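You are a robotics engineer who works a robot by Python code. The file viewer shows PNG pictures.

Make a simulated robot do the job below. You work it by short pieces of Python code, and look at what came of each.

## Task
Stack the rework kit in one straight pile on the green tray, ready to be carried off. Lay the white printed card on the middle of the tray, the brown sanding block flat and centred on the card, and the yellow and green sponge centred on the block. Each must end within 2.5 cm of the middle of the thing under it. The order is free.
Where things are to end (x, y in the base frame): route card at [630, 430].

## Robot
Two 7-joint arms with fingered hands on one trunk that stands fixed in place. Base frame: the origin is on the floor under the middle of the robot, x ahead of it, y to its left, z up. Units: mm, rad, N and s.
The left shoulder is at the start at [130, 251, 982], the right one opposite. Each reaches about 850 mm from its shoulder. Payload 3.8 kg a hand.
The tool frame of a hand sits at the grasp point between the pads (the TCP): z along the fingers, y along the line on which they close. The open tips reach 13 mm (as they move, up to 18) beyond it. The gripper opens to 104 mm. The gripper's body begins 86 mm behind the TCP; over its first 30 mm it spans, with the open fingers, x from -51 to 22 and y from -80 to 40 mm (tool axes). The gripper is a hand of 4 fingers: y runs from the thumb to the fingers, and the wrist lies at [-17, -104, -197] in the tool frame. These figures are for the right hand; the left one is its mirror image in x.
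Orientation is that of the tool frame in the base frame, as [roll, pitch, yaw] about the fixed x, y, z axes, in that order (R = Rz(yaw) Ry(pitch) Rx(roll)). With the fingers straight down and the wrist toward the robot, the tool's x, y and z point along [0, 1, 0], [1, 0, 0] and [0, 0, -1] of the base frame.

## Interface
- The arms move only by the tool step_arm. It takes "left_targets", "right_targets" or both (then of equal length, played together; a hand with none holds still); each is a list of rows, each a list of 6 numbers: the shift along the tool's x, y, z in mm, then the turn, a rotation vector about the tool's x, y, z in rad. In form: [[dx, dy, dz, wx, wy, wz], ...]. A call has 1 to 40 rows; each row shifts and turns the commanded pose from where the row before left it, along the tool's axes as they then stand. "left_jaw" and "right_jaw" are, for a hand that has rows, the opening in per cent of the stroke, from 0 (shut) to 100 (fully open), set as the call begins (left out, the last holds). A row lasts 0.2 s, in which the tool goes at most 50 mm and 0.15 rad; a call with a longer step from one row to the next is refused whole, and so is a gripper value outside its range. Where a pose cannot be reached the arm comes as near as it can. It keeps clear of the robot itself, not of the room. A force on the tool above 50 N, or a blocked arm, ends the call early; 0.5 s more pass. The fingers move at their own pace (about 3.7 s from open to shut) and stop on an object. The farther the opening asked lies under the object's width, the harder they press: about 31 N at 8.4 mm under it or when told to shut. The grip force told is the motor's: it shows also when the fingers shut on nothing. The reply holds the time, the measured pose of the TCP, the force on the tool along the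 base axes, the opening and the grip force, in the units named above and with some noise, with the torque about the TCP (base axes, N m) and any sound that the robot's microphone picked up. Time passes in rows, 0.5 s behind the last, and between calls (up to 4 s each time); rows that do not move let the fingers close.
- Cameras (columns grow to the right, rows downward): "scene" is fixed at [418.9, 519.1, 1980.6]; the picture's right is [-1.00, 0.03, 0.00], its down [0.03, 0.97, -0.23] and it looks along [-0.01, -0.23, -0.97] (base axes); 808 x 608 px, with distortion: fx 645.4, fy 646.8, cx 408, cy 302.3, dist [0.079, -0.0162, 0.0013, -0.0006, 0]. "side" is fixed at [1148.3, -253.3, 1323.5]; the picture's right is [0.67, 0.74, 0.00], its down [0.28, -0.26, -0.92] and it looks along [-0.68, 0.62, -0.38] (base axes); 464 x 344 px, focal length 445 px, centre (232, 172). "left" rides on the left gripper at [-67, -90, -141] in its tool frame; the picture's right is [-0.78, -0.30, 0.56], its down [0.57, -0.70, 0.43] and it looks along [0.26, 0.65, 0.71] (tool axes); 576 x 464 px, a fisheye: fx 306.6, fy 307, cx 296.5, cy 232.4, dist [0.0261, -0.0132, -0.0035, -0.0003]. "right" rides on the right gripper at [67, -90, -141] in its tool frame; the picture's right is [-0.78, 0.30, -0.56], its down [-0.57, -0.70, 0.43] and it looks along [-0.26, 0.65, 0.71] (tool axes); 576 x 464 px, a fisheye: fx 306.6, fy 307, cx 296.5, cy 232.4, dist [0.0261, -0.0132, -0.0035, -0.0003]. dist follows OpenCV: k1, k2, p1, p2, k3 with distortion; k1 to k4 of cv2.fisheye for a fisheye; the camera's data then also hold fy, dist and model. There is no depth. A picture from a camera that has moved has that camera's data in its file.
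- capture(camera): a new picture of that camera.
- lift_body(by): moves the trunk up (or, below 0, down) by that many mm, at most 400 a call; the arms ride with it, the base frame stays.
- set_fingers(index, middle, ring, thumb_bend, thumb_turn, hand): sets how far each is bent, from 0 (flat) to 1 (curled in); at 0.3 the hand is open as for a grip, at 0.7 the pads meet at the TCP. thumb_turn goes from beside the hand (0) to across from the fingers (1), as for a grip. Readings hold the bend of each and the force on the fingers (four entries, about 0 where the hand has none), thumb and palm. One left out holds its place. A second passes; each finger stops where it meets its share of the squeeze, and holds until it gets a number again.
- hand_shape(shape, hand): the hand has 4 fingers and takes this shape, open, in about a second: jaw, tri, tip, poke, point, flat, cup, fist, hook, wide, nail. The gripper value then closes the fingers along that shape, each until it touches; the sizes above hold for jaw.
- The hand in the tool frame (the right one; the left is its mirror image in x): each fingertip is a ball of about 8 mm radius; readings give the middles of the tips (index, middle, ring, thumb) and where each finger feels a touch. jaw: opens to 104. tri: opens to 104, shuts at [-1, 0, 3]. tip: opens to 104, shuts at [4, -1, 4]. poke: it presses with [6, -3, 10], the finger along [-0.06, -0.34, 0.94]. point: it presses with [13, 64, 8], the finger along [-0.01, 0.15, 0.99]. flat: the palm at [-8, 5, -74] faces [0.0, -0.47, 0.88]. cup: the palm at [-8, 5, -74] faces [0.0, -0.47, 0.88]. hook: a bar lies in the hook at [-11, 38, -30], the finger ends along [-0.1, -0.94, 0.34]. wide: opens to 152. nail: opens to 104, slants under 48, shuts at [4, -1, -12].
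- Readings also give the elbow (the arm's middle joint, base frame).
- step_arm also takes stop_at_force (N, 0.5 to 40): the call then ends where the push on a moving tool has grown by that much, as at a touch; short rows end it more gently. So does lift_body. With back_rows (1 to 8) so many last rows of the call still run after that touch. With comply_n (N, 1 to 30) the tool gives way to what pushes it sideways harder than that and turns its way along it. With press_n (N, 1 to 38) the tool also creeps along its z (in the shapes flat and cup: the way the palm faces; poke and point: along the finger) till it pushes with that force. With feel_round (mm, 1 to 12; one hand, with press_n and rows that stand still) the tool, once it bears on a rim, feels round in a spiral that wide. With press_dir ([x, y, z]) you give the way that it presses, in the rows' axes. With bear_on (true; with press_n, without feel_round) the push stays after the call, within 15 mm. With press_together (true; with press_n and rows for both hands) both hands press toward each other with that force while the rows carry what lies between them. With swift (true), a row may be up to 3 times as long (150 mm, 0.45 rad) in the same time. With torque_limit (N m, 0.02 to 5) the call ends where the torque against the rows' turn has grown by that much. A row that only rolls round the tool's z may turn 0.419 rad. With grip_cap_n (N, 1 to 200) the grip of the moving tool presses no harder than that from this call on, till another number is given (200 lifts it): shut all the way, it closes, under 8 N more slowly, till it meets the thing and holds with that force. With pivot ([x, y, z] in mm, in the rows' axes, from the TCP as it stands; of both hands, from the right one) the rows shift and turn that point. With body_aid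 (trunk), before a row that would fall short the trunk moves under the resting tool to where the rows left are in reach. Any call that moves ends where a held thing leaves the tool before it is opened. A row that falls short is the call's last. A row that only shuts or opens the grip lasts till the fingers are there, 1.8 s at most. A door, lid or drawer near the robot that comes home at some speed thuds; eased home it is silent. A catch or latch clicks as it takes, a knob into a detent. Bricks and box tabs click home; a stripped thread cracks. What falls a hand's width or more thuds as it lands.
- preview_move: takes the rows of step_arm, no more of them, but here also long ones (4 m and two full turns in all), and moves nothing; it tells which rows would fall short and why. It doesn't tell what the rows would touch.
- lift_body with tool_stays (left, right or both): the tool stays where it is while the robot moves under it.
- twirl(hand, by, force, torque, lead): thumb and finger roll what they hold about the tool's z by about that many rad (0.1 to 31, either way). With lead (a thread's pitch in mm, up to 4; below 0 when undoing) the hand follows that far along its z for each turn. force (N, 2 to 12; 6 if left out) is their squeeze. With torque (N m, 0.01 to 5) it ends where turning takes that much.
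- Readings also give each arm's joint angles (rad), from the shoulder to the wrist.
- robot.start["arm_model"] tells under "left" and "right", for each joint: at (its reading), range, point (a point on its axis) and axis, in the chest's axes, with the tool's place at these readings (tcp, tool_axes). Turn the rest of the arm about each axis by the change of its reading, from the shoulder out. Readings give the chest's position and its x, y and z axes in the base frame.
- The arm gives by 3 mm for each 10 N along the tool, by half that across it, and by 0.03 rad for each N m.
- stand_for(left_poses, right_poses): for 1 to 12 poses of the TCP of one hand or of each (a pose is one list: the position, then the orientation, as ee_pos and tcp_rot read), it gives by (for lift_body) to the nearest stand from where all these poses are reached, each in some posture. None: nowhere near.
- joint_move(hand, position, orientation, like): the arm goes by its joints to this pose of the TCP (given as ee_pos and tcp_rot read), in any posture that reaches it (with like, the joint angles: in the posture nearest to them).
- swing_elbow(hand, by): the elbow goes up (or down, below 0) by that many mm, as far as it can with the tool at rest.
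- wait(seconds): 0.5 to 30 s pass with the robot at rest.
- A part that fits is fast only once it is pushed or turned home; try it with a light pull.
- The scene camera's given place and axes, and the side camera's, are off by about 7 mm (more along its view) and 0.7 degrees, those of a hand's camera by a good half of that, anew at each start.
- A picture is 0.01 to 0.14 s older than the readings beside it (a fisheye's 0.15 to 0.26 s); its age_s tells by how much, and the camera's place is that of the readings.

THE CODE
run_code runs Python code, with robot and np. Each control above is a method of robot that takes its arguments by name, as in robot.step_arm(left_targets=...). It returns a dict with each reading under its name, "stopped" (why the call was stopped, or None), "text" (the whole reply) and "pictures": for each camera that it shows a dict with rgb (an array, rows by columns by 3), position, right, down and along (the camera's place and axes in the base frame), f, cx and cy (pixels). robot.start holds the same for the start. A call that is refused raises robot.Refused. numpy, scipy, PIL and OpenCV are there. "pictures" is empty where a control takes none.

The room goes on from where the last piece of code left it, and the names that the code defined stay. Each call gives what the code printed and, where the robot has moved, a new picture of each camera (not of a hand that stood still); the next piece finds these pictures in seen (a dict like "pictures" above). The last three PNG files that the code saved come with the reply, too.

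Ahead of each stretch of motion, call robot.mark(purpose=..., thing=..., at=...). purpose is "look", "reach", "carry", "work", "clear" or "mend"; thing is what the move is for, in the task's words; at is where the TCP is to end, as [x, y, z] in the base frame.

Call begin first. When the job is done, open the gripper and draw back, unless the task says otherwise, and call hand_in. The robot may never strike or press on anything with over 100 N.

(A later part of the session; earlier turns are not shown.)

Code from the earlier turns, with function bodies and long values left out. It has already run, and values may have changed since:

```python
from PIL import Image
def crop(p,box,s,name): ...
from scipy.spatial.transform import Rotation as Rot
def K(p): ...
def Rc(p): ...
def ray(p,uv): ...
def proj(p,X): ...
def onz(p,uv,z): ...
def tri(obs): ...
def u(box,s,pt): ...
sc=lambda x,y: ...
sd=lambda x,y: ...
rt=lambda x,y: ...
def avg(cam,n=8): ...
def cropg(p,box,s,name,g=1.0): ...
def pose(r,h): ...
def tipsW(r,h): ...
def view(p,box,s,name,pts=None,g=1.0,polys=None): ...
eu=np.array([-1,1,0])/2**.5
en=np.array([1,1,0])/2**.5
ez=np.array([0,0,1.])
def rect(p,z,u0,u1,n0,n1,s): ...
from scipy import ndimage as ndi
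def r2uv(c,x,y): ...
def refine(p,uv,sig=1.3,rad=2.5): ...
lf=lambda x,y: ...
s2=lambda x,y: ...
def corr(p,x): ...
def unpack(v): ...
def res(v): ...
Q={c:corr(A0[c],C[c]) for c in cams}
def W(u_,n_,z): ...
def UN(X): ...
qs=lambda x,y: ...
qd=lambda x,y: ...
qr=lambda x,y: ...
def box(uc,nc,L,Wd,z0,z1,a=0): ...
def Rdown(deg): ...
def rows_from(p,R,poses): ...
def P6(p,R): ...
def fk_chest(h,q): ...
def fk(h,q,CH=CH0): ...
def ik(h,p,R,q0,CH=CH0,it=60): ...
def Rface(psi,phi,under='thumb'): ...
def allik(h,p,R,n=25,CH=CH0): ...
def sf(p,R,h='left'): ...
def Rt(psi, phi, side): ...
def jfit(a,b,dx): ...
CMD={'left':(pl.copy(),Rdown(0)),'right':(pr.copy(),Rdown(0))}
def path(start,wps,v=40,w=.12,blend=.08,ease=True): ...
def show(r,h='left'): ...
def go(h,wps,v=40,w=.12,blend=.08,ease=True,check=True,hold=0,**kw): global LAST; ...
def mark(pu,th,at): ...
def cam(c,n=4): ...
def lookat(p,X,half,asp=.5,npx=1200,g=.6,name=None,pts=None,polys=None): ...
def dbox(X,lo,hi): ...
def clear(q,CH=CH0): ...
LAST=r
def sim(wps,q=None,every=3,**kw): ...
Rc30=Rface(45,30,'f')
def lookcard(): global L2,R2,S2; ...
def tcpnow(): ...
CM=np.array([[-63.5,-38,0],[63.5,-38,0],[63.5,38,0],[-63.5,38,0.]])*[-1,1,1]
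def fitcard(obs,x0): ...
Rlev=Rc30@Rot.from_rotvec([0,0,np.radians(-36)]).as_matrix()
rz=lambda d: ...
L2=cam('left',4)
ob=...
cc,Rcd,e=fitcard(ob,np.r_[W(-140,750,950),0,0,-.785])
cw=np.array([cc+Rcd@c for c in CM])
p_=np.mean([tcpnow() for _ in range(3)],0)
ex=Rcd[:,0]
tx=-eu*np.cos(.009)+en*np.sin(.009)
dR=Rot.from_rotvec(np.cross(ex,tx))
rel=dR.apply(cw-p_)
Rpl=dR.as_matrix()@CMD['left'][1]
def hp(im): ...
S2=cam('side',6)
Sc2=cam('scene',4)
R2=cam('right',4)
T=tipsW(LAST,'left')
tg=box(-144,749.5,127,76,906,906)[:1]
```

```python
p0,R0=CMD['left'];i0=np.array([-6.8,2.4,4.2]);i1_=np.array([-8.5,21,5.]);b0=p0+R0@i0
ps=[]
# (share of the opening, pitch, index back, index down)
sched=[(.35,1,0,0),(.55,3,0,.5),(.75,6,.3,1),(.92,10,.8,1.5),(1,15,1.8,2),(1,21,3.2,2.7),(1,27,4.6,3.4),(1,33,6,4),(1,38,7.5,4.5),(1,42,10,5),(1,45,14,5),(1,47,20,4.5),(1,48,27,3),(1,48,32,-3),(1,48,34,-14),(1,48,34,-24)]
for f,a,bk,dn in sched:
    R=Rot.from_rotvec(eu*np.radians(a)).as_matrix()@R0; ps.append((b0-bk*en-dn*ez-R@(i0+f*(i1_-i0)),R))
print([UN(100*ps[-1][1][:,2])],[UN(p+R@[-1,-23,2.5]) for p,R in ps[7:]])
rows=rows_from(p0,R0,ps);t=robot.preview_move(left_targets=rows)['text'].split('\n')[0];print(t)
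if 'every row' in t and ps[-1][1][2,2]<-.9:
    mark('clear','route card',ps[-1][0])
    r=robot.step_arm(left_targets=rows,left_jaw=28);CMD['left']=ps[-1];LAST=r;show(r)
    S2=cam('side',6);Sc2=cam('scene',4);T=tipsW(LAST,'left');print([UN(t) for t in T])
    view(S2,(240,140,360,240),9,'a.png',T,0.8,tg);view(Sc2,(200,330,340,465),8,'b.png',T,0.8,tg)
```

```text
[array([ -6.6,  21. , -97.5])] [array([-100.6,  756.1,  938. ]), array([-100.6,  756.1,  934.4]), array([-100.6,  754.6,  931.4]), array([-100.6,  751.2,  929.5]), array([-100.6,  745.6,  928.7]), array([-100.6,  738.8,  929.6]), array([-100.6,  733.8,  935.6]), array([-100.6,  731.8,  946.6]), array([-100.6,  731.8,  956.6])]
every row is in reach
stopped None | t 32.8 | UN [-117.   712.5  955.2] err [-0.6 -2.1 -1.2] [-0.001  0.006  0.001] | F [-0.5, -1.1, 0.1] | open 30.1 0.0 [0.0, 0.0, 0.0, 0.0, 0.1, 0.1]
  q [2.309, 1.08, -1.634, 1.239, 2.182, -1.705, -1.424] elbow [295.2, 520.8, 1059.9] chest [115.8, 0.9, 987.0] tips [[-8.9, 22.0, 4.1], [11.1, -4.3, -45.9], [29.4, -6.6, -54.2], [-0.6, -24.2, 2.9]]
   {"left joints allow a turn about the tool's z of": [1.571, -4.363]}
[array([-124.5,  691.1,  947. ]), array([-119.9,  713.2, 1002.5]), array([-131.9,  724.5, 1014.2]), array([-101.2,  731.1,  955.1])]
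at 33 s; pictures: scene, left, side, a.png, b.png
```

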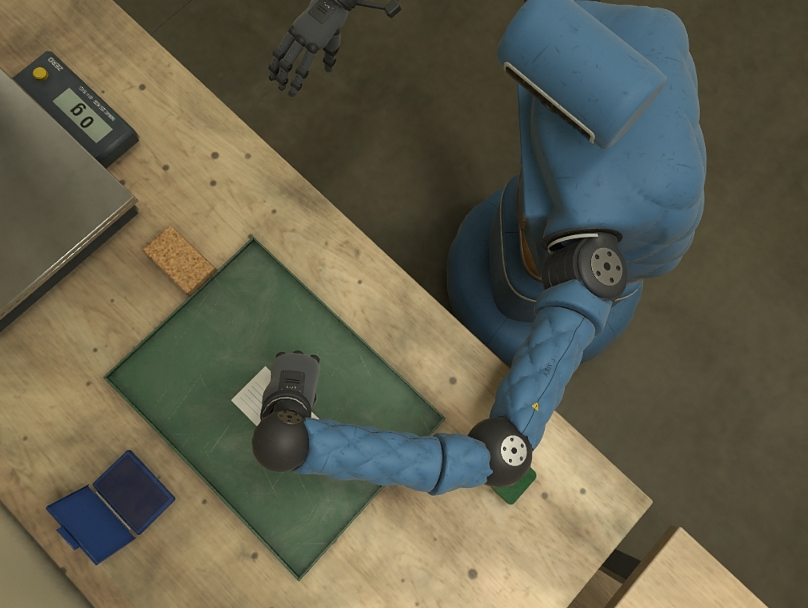

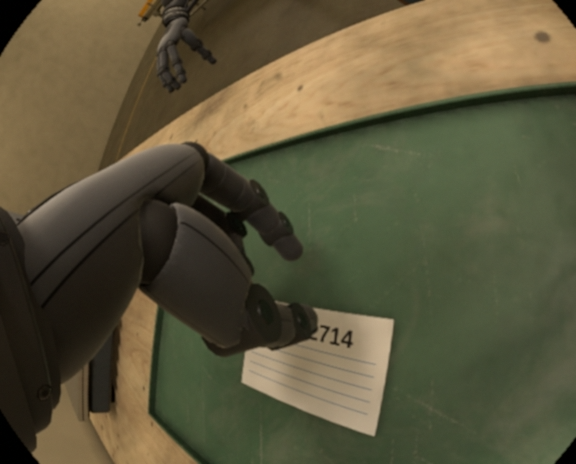

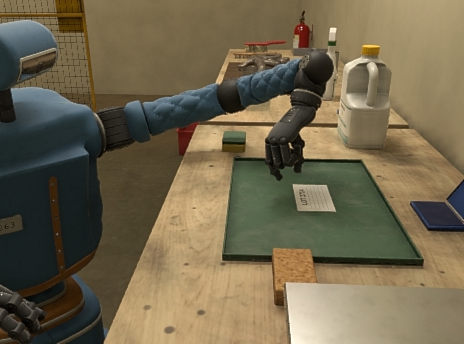

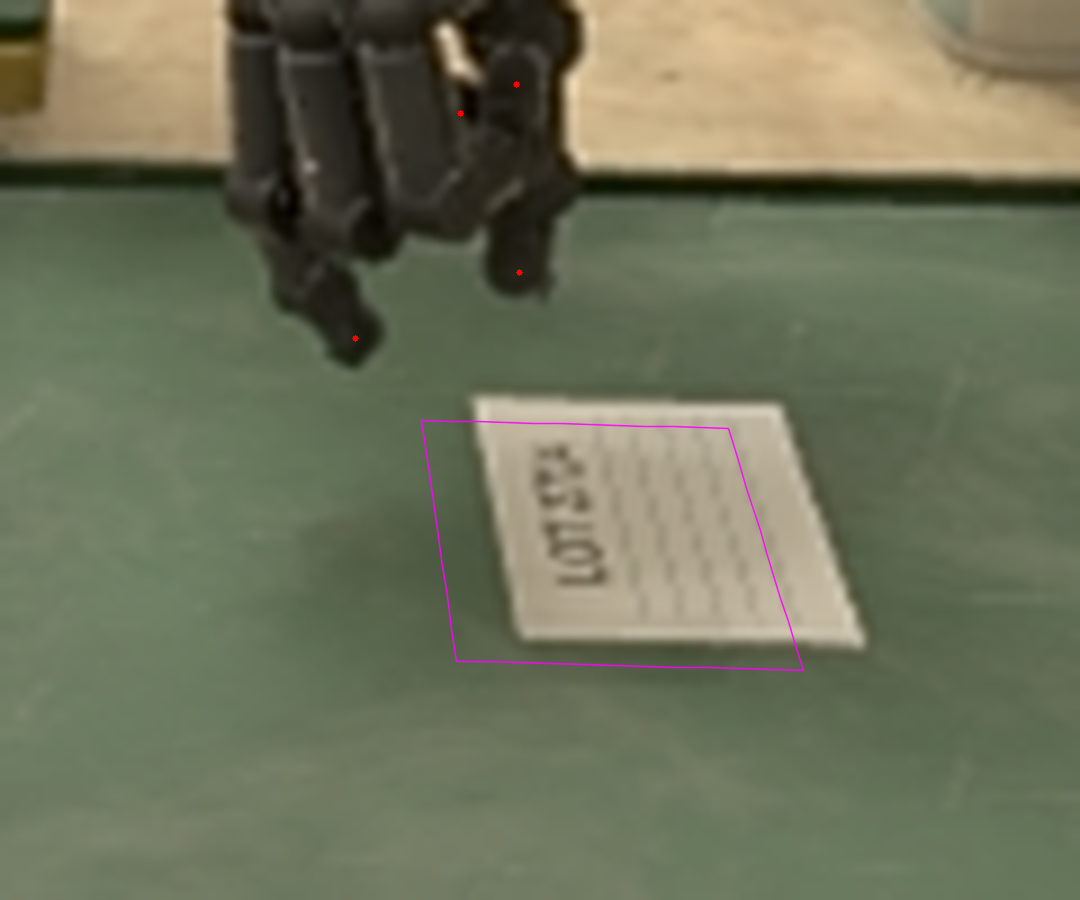

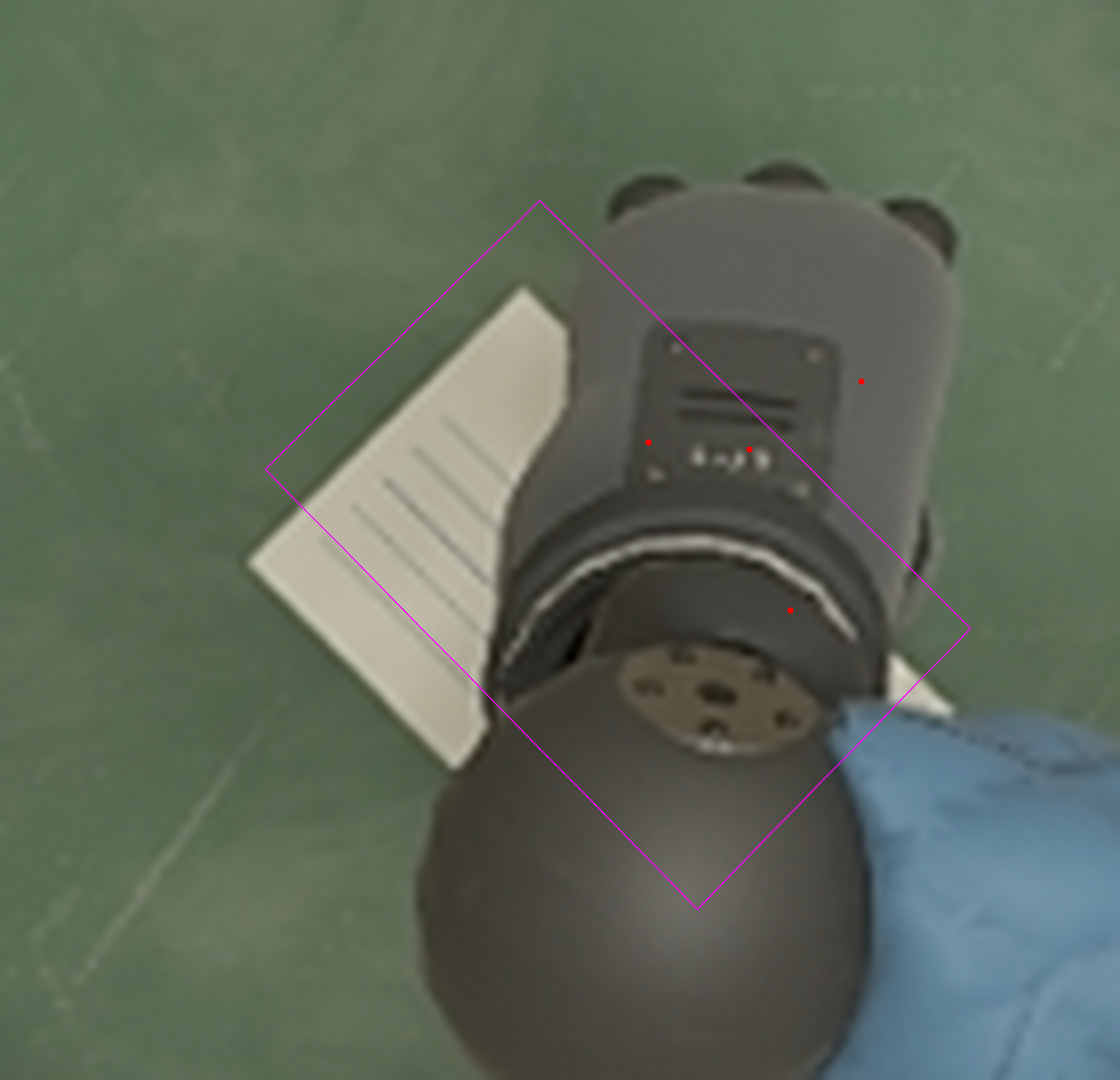

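```python
L2=cam('left',4)
ob=[(S2,i,u((240,140),9,xy)) for i,xy in enumerate([(520,639),(470,396),(779,405),(869,647)])]+[(Sc2,i,u((200,330),8,xy)) for i,xy in [(0,(524,287)),(3,(246,563))]]
cc,Rcd,e=fitcard(ob,np.r_[W(-140,750,906),0,0,-.785]);print(e)
print(UN(cc),cc,[UN(cc+Rcd@c) for c in CM])
print([UN(onz(L2,xy,906)) for xy in [(394,319),(375,436),(242,383)]])
sim([(W(-132,765,935),Rdown(-55)),(W(-132,765,917),Rdown(-55)),(W(-144,749.5,917),Rdown(-55)),(W(-150,749.5,970),Rdown(-55)),(W(-424,702,985),Rt(45,85,10)),(W(-424,702,922),Rt(45,85,10))],blend=0)
```

```text
[ 0.1 -0.   0.4  0.2 -0.2 -0.1 -0.6 -0.  -0.4  0.1  0.2 -0. ]
[-132.9  763.9  906.9] [634.144 446.21  906.93 ] [array([-196.8,  726.6,  906.2]), array([-69.8, 725.2, 907.8]), array([-69. , 801.2, 907.7]), array([-195.9,  802.6,  906.1])]
[array([-71.5, 728.1, 906. ]), array([-70.6, 805.2, 906. ]), array([-198.8,  806.9,  906. ])]
0 [-116.9  717.6  955.1] [ 2.31  1.08 -1.64  1.23  2.18 -1.69 -1.39] 0.0 el [ 292.  521. 1056.]
3 [-124.1  740.2  945.5] [ 2.29  1.08 -1.67  1.16  2.17 -1.58 -1.16] 0.0 el [ 295.  520. 1053.]
6 [-131.7  764.   935.4] [ 2.27  1.08 -1.7   1.11  2.15 -1.46 -0.9 ] 0.0 el [ 297.  520. 1050.]
9 [-159.6  747.8  970.5] [ 2.34  1.03 -1.7   1.14  2.12 -1.44 -0.73] 0.0 el [ 304.  511. 1066.]
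12 [-213.8  738.4  973.5] [ 2.38  1.01 -1.76  1.32  1.96 -1.2  -0.24] 0.0 el [ 305.  507. 1075.]
15 [-268.1  729.   976.5] [ 2.44  0.91 -1.86  1.42  1.72 -1.08  0.33] 0.0 el [ 321.  487. 1095.]
18 [-322.3  719.6  979.4] [ 2.48  0.73 -1.95  1.41  1.52 -1.1   0.88] 0.0 el [ 350.  444. 1121.]
21 [-376.6  710.2  982.4] [ 2.46  0.49 -2.    1.25  1.45 -1.23  1.3 ] 0.0 el [ 385.  376. 1139.]
24 [-424.   702.   970.4] [ 2.39  0.23 -2.04  0.97  1.45 -1.36  1.55] 0.0 el [ 416.  298. 1129.]
26 [-424.  702.  922.] [ 2.34  0.26 -2.07  1.07  1.4  -1.31  1.65] 0.0 el [ 421.  308. 1114.]
every row is in reach
at 33 s; pictures: scene, side
```

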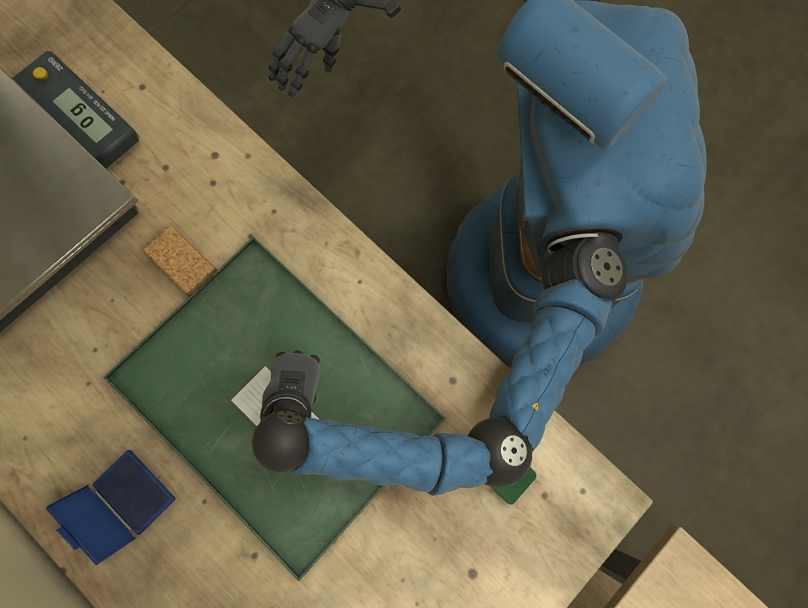

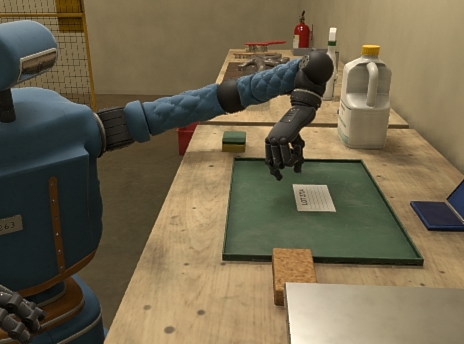

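```python
Rm=Rdown(-58)
mark('mend','route card',W(-145,753,918))
r=go('left',[(W(-131,762,938),Rm),(W(-133,768,925),Rm)],v=12,w=.12,blend=.12,left_jaw=75)
T=tipsW(LAST,'left');print([UN(t) for t in T])
if not r['stopped']:
    r=go('left',[(W(-133,768,913),Rm)],v=1.5,ease=False,stop_at_force=2)
    T=tipsW(LAST,'left');print([UN(t) for t in T])
S2=cam('side',4);view(S2,(240,140,360,240),9,'a.png',T,0.8,tg);
```

```text
9 rows
stopped None | t 35.0 | UN [-134.4  766.3  924.1] err [-0.2 -2.2 -0.9] [-0.001  0.002 -0.002] | F [-0.1, -0.3, 0.1] | open 78.6 0.0 [0.0, 0.0, 0.0, 0.0, 0.1, 0.0]
  q [2.227, 1.051, -1.682, 1.056, 2.166, -1.466, -0.969] elbow [306.2, 517.5, 1047.4] chest [115.3, -0.2, 990.1] tips [[-10.9, 45.2, 5.1], [11.1, -4.3, -45.9], [29.4, -6.6, -54.2], [0.1, -47.8, 2.8]]
   {"left joints allow a turn about the tool's z of": [0.524, -3.316]}
[array([-176. ,  745.4,  919. ]), array([-132.8,  778.2,  970. ]), array([-134.7,  796.5,  978.2]), array([-87.9, 777.2, 921.3])]
9 rows
stopped stopped in row 8 (left hand): the force on the tool changed by as much as was asked; the commanded pose now lies on the row's line, as far along as the tool got | t 37.0 | UN [-133.6  766.8  917.5] err [-0.4 -1.3  4.5] [-0.004 -0.002 -0.002] | F [-0.1, 0.2, 0.6] | open 75.4 0.0 [0.5, 0.1, 0.0, 0.1, 0.6, 0.0]
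  q [2.21, 1.061, -1.677, 1.07, 2.166, -1.45, -0.97] elbow [301.3, 517.9, 1044.0] chest [115.2, -0.2, 990.1] tips [[-11.1, 45.4, 3.9], [11.1, -4.3, -45.9], [29.4, -6.6, -54.2], [0.1, -47.8, 2.8]]
   {'left_touch': [[-16.4, 50.8, 11.9], None, None, [-4.3, -54.0, 11.0]], "left joints allow a turn about the tool's z of": [0.524, -3.316], 'stopped in row 8 (left hand)': "the force on the tool changed by as much as was asked; the commanded pose now lies on the row's line, as far along as the tool got"}
[array([-175.4,  745.7,  913.8]), array([-131.8,  778.6,  963.4]), array([-133.6,  797. ,  971.7]), array([-87.1, 777.7, 914.5])]
at 37 s; pictures: scene, left, side, a.png
```

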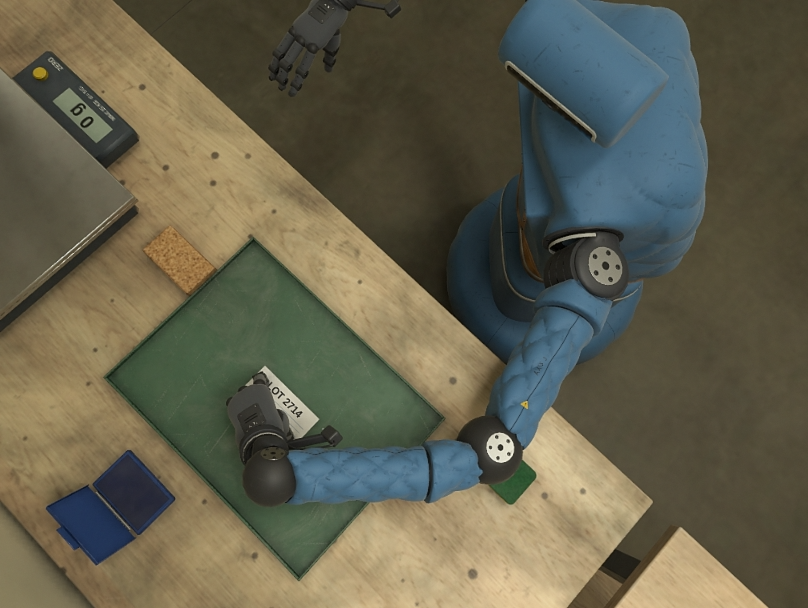

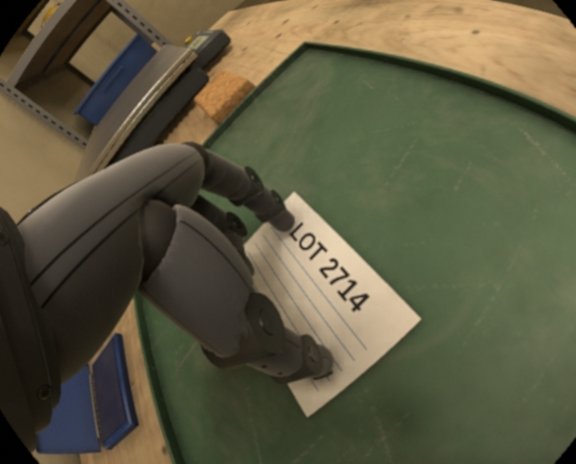

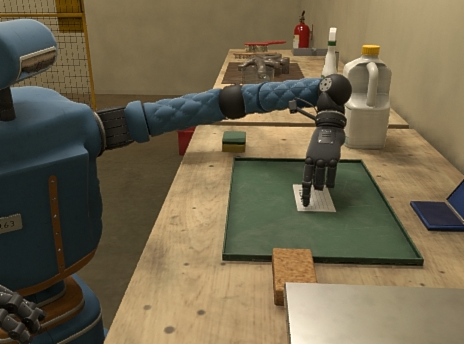

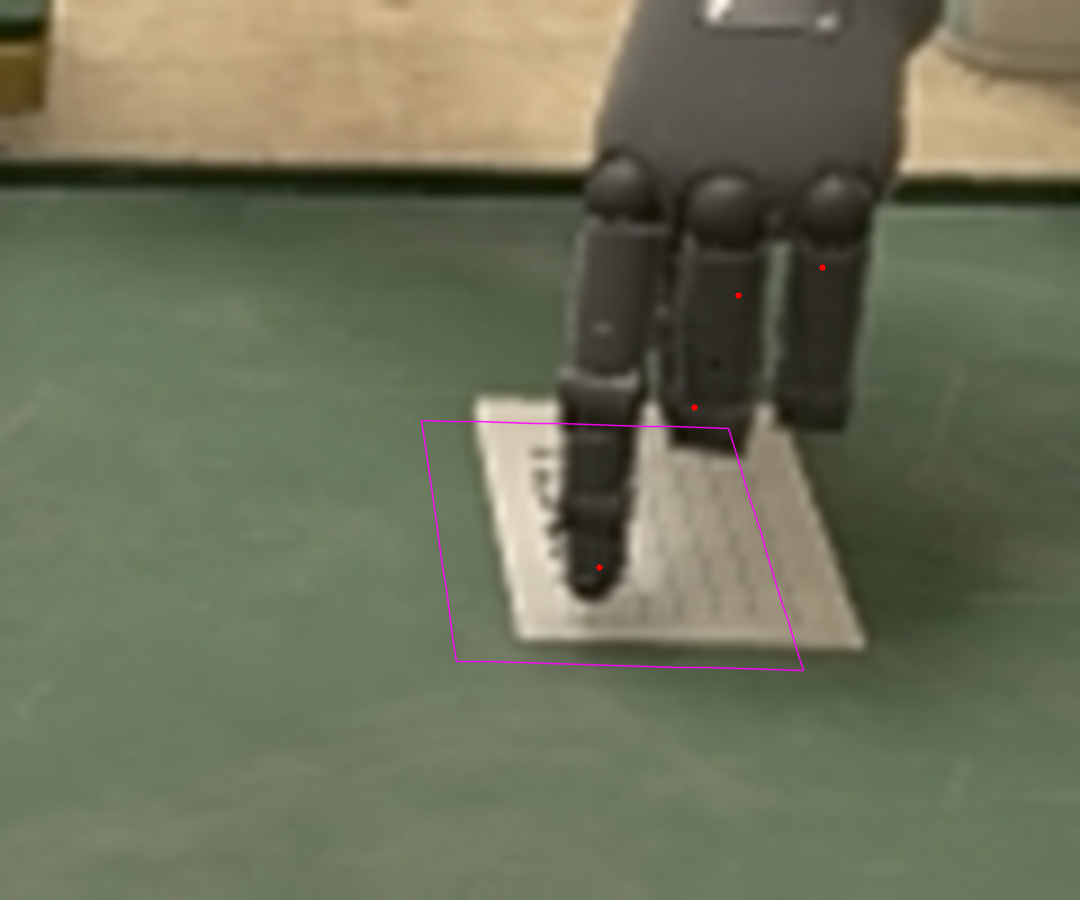

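```python
p0=CMD['left'][0];CMD['left']=(p0,Rm)
r=go('left',[(p0+W(-11.5,-15.5,0),Rm)],v=3,press_n=2)
def lookpile(polys):
    global S2,Sc2,L2
    S2=cam('side',4);Sc2=cam('scene',4);L2=cam('left',3);T=tipsW(LAST,'left');print([UN(t) for t in T])
    view(S2,(240,140,360,240),8,'a.png',T,0.8,polys);view(Sc2,(200,330,340,465),7,'b.png',T,0.8,polys)
lookpile(tg)
Image.fromarray(rect(Sc2,914.5,-520,300,480,960,1.5)).save('c.png')
```

```text
8 rows
stopped None | t 39.0 | UN [-146.1  750.9  919.2] err [ 0.4 -0.9  1.7] [-0.002 -0.001 -0.002] | F [-0.7, 1.1, 0.6] | open 75.1 0.0 [0.9, 0.1, 0.0, 0.0, 0.1, 0.0]
  q [2.21, 1.075, -1.669, 1.161, 2.15, -1.415, -0.904] elbow [297.8, 521.4, 1041.8] chest [115.1, -0.3, 990.2] tips [[-11.0, 44.7, 3.9], [11.1, -4.3, -45.9], [29.4, -6.6, -54.2], [0.1, -47.8, 2.8]]
   {'left_touch': [[-16.8, 48.6, 12.0], None, None, None], "left joints allow a turn about the tool's z of": [0.698, -3.491]}
[array([-187.1,  730.1,  915.4]), array([-144.3,  762.8,  965.1]), array([-146.2,  781.1,  973.4]), array([-99.6, 761.9, 916.3])]
at 39 s; pictures: scene, left, side, a.png, b.png, c.png
```

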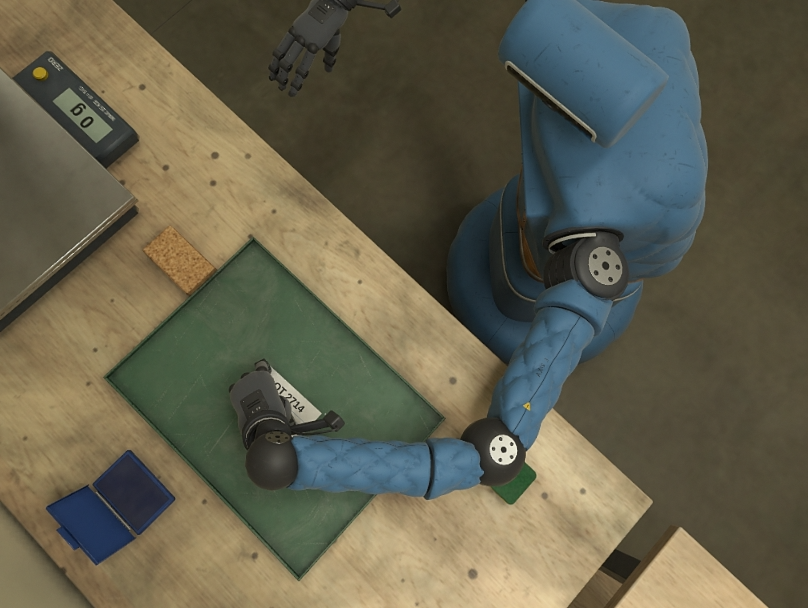

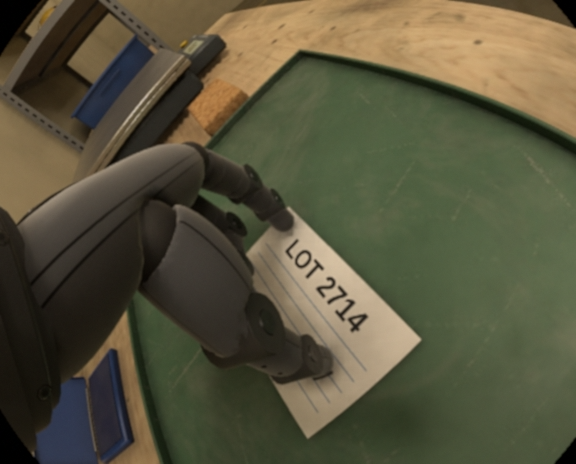

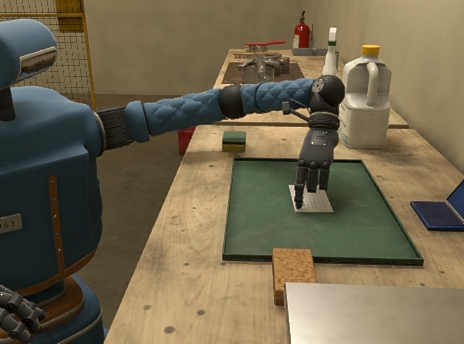

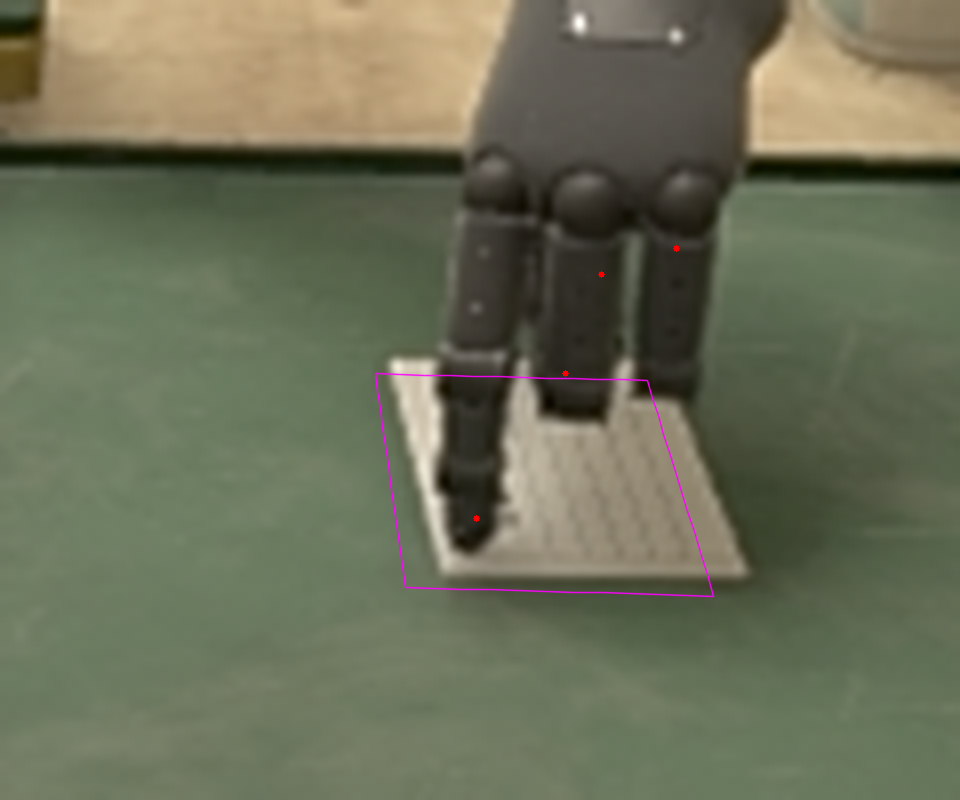

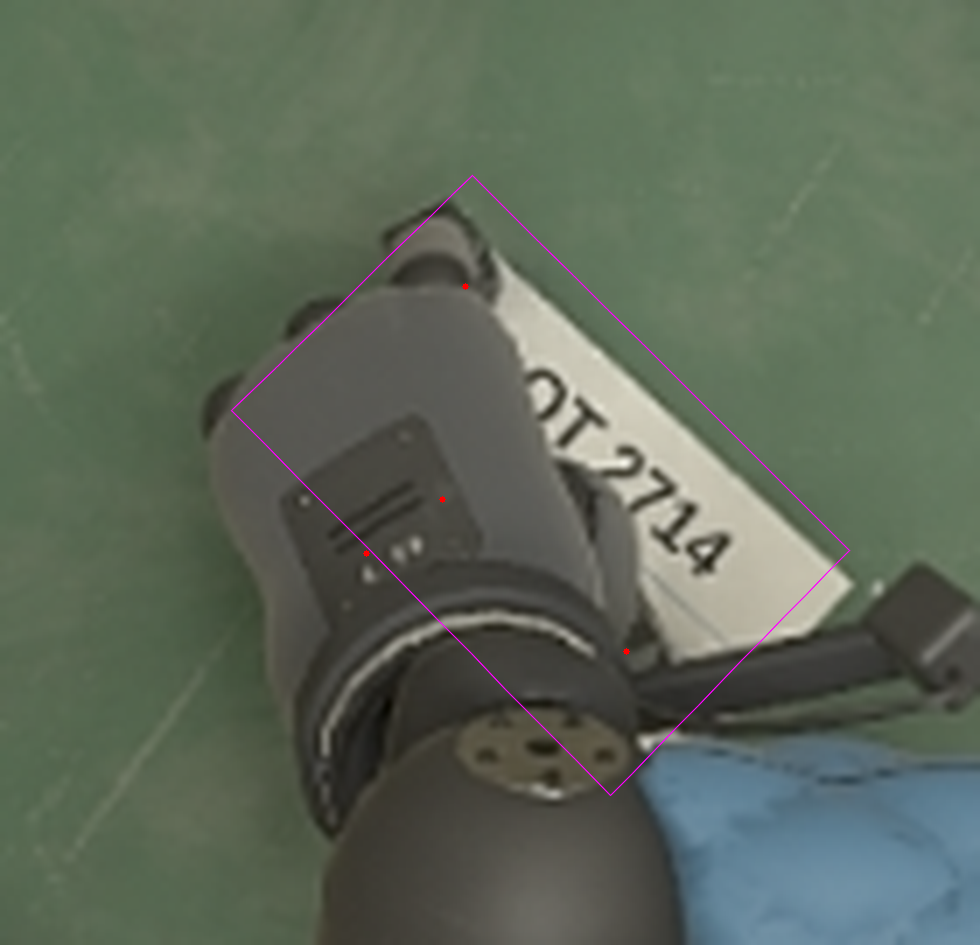

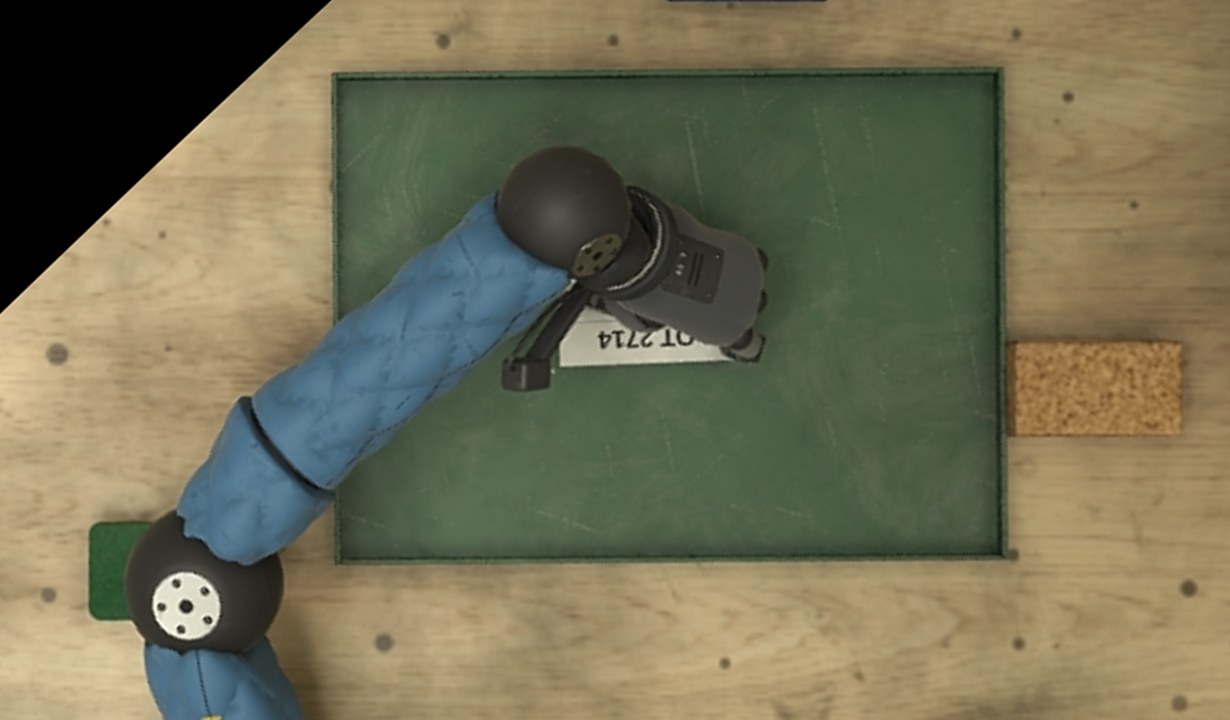

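```python
ob=[(S2,i,u((240,140),8,xy)) for i,xy in [(0,(442,575)),(1,(387,359)),(3,(752,576))]]+[(Sc2,1,u((200,330),7,(855,583)))]
print([UN(onz(p,uv,906.5)) for p,i,uv in ob],[UN(onz(L2,xy,906.5)) for xy in [(289,207),(422,340),(309,439)]])
Rb=Rt(45,88,8)
p0=pose(LAST,'left')[0];CMD['left']=(p0,Rm)
mark('clear','route card',W(-152,749,965))
r=go('left',[(p0+W(0,0,15),Rm),(W(-152,749,965),Rdown(-52))],v=15)
mark('reach','sanding block',W(-426,701,920))
r=robot.hand_shape(shape='jaw',hand='left');LAST=r
r=go('left',[(W(-400,705,985),Rt(38,88,8)),(W(-426,701,960),Rb)],v=35,w=.13,blend=.08,left_jaw=85)
S2=cam('side',4);Sc2=cam('scene',4);L2=cam('left',3);R2=cam('right',3);T=tipsW(LAST,'left');print([UN(t) for t in T])
bp=box(-426,701,110,60,900.5,928)
view(S2,(250,190,370,320),7,'a.png',T,0.8,bp);view(L2,(150,130,500,464),3,'b.png',T,0.8,bp)
Image.fromarray(rect(Sc2,906.5,-520,120,560,940,2)).save('c.png')
```

```text
[array([-201.5,  721. ,  906.5]), array([-71.6, 715.5, 906.5]), array([-197.5,  798.4,  906.5]), array([-73.9, 715.8, 906.5])] [array([-199.1,  721.9,  906.5]), array([-73. , 717.3, 906.5]), array([-69.9, 792.7, 906.5])]
5 rows
stopped None | t 40.3 | UN [-151.2  747.8  963.7] err [-1.4 -0.2 -1.3] [-0.002  0.004  0.005] | F [1.1, 0.5, -0.6] | open 76.0 0.0 [0.0, 0.0, 0.0, 0.1, 0.0, 0.0]
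  q [2.286, 1.049, -1.642, 1.15, 2.096, -1.45, -0.744] elbow [299.7, 515.3, 1059.6] chest [115.2, -0.3, 990.2] tips [[-10.7, 46.3, 4.5], [11.1, -4.3, -45.9], [29.4, -6.6, -54.2], [0.1, -47.8, 2.8]]
   {"left joints allow a turn about the tool's z of": [0.698, -3.142]}
15 rows
stopped None | t 45.0 | UN [-425.9  700.7  958.3] err [-0.3 -0.2 -1.7] [ 0.004 -0.    -0.001] | F [-0.1, 0.3, -0.7] | open 87.9 0.0 [0.0, 0.0, 0.0, 0.0, 0.0, 0.0]
  q [2.339, 0.208, -2.002, 0.883, 1.47, -1.384, 1.468] elbow [419.2, 291.4, 1119.1] chest [116.5, 0.3, 988.0] tips [[-11.2, 51.1, 3.9], [10.6, 51.3, 4.3], [34.2, 52.6, 0.0], [0.0, -53.0, 2.9]]
   {"left joints allow a turn about the tool's z of": [1.745, -0.349]}
[array([-437.3,  751.9,  957.9]), array([-415.8,  752.1,  954.5]), array([-391.8,  753.3,  955.6]), array([-426.5,  647.8,  953.5])]
at 45 s; pictures: scene, left, side, a.png, b.png, c.png
```

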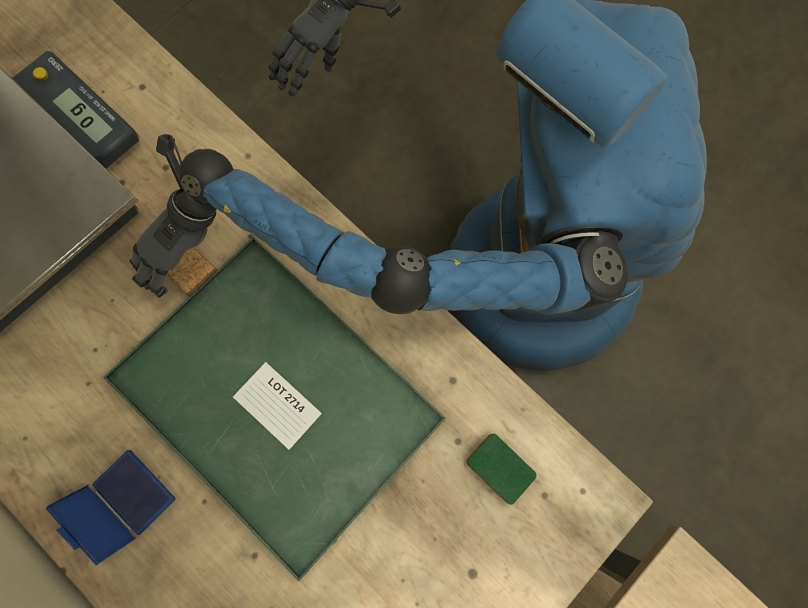

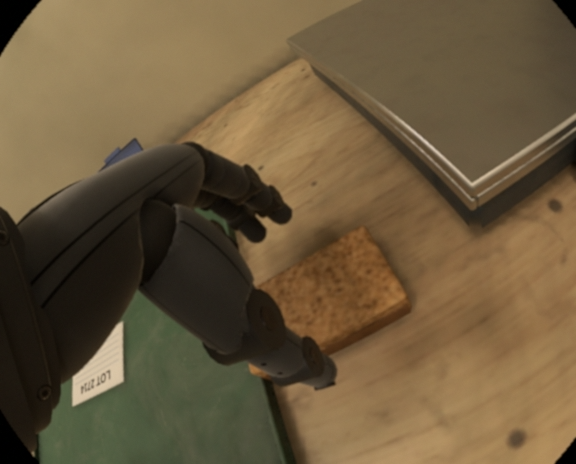

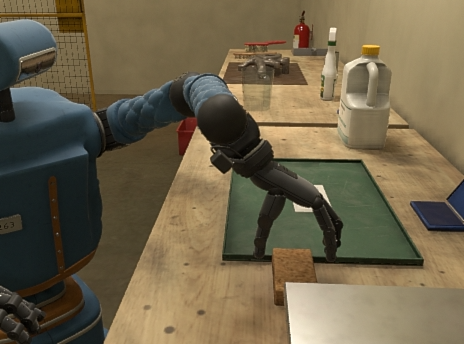

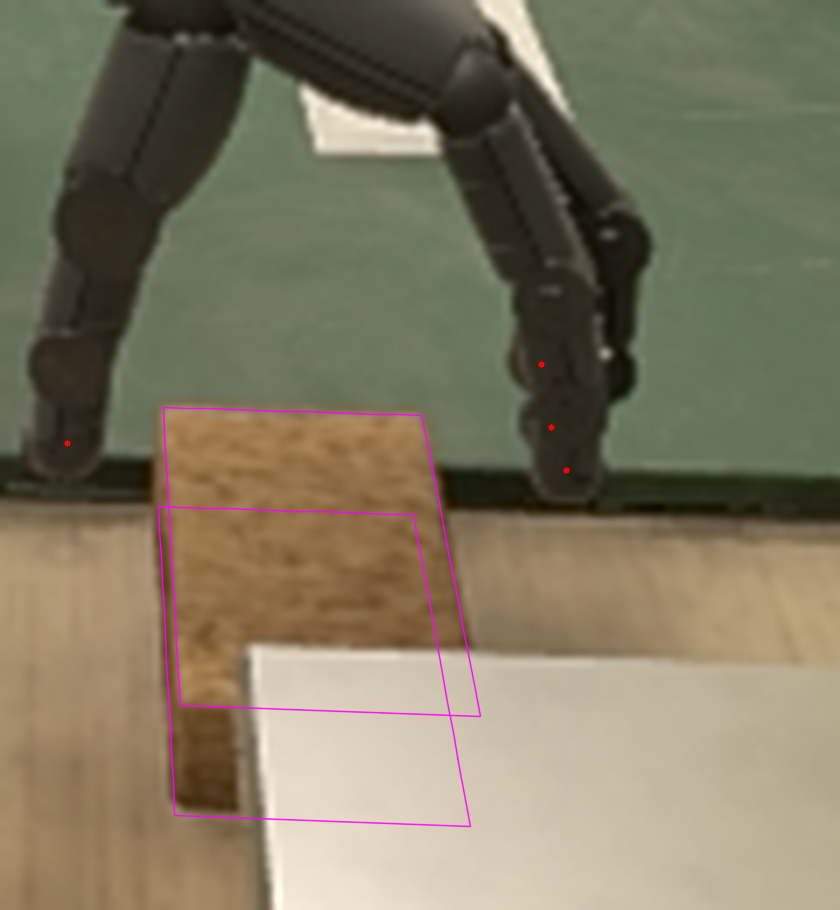

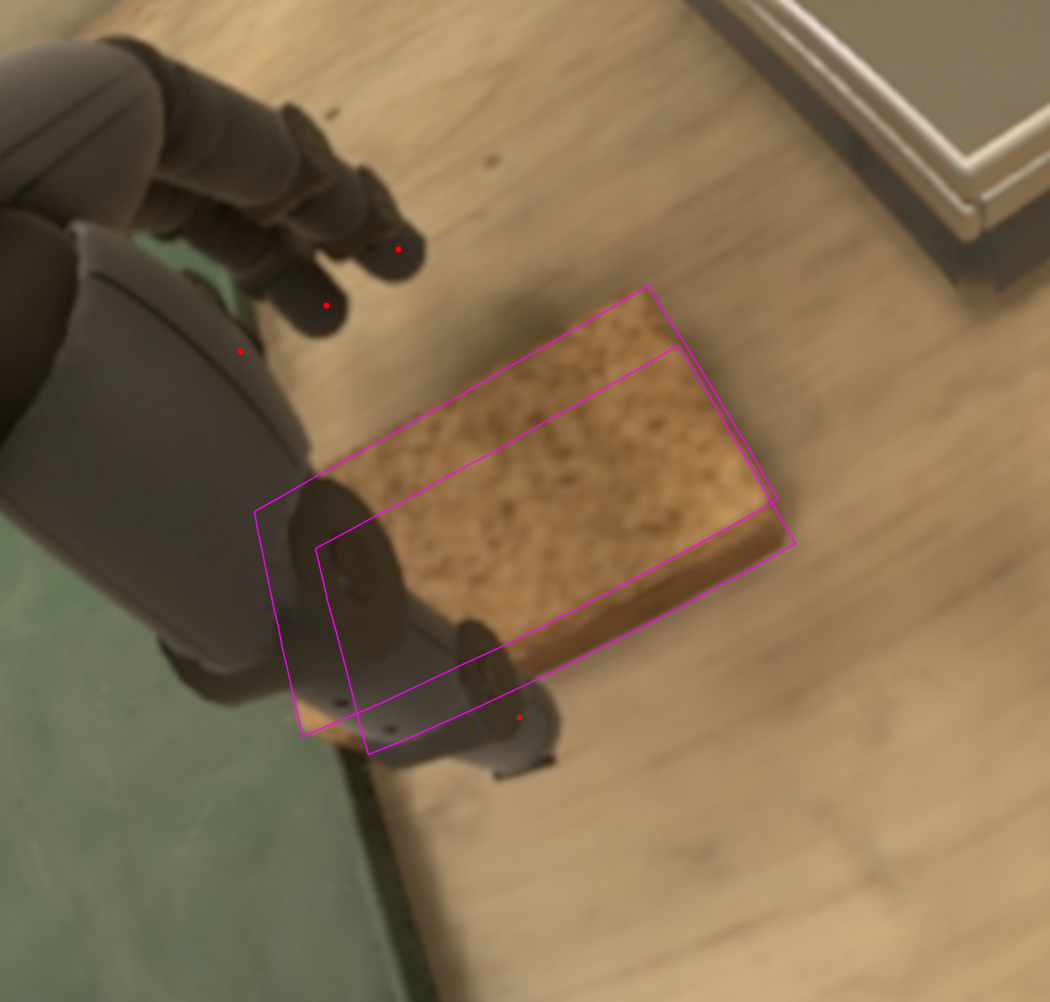

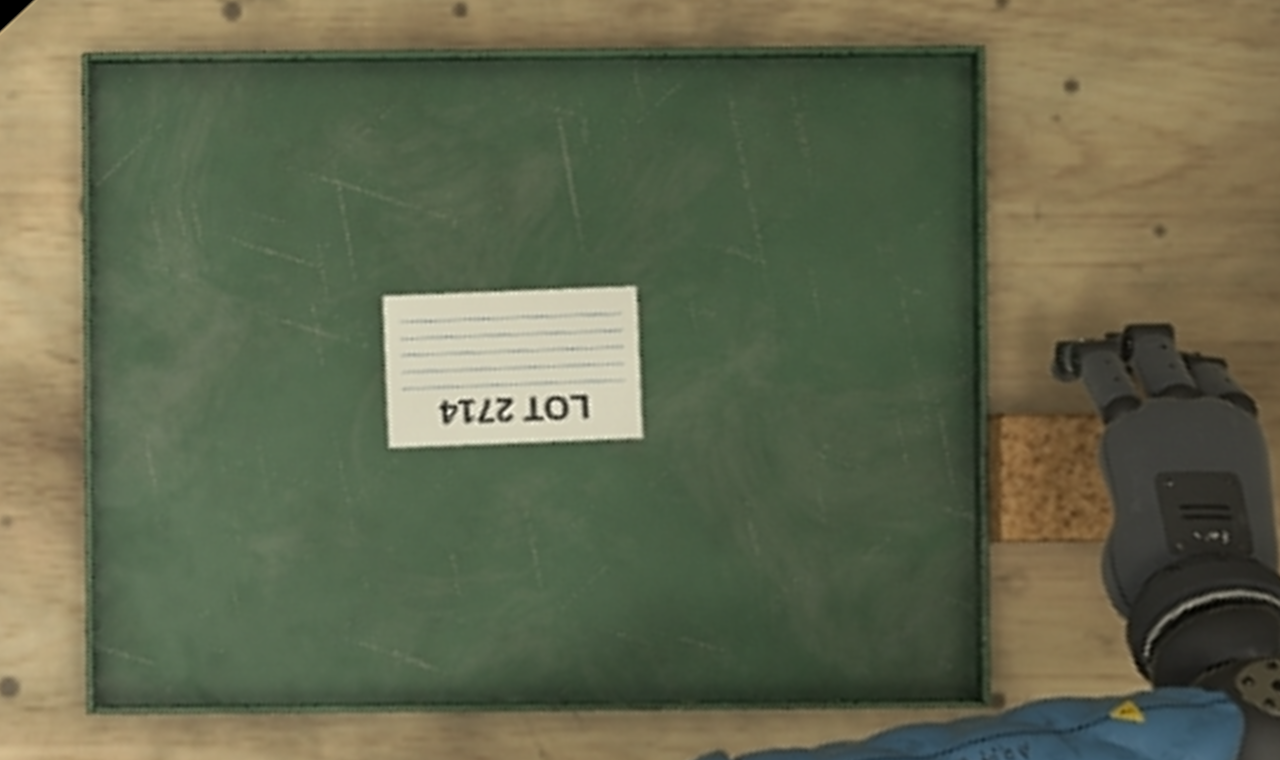

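```python
r=go('left',[(W(-426,701,920),Rb)],v=10,left_jaw=72)
if not r['stopped']:
    r=robot.step_arm(left_targets=[[0.]*6],left_jaw=0,grip_cap_n=10);LAST=r;show(r)
S2=cam('side',4);L2=cam('left',3);R2=cam('right',3);T=tipsW(LAST,'left');print([UN(t) for t in T])
view(S2,(250,200,370,320),7,'a.png',T,0.8,bp);view(L2,(150,130,500,464),3,'b.png',T,0.8,bp);lookat(R2,W(-426,701,925),120,g=.6,pts=T,name='c.png');
```

```text
6 rows
stopped None | t 47.3 | UN [-424.7  699.9  919.2] err [-1.7  0.1 -0.8] [ 0.003 -0.001 -0.004] | F [0.2, -0.8, 0.7] | open 75.0 0.0 [0.0, 0.0, 0.0, 0.0, 0.1, 0.0]
  q [2.293, 0.246, -2.011, 0.977, 1.417, -1.344, 1.553] elbow [423.1, 304.9, 1102.3] chest [116.6, 0.3, 988.0] tips [[-10.5, 44.7, 4.4], [11.1, 44.8, 4.2], [33.7, 45.0, -0.1], [0.1, -45.9, 3.8]]
   {"left joints allow a turn about the tool's z of": [1.745, -0.349]}
stopped None | t 48.8 | UN [-424.3  700.   919. ] err [-1.9  0.5 -1. ] [ 0.003 -0.001 -0.004] | F [-0.2, -0.9, 1.0] | open 56.6 10.0 [5.7, 2.8, 1.2, 0.0, 9.6, 0.0]
  q [2.293, 0.248, -2.011, 0.981, 1.417, -1.344, 1.555] elbow [424.6, 305.1, 1102.6] chest [116.6, 0.3, 988.0] tips [[-9.8, 35.6, 3.9], [10.2, 35.2, 3.5], [32.0, 35.1, 0.2], [0.2, -39.4, 3.0]]
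   {'left_mean force': [-0.19, -0.01, 0.31], 'left_touch': [[-10.1, 30.2, 4.3], [11.0, 28.7, 5.1], [32.1, 28.7, -0.6], [-0.4, -32.3, 2.8]], 'right_mean force': [-0.26, 0.08, 0.07], "left joints allow a turn about the tool's z of": [1.745, -0.349]}
[array([-434.5,  735.7,  917.8]), array([-414.6,  735.4,  915.4]), array([-392.6,  735.3,  915.7]), array([-424.5,  660.8,  914.5])]
at 49 s; pictures: scene, left, side, a.png, b.png, c.png
```

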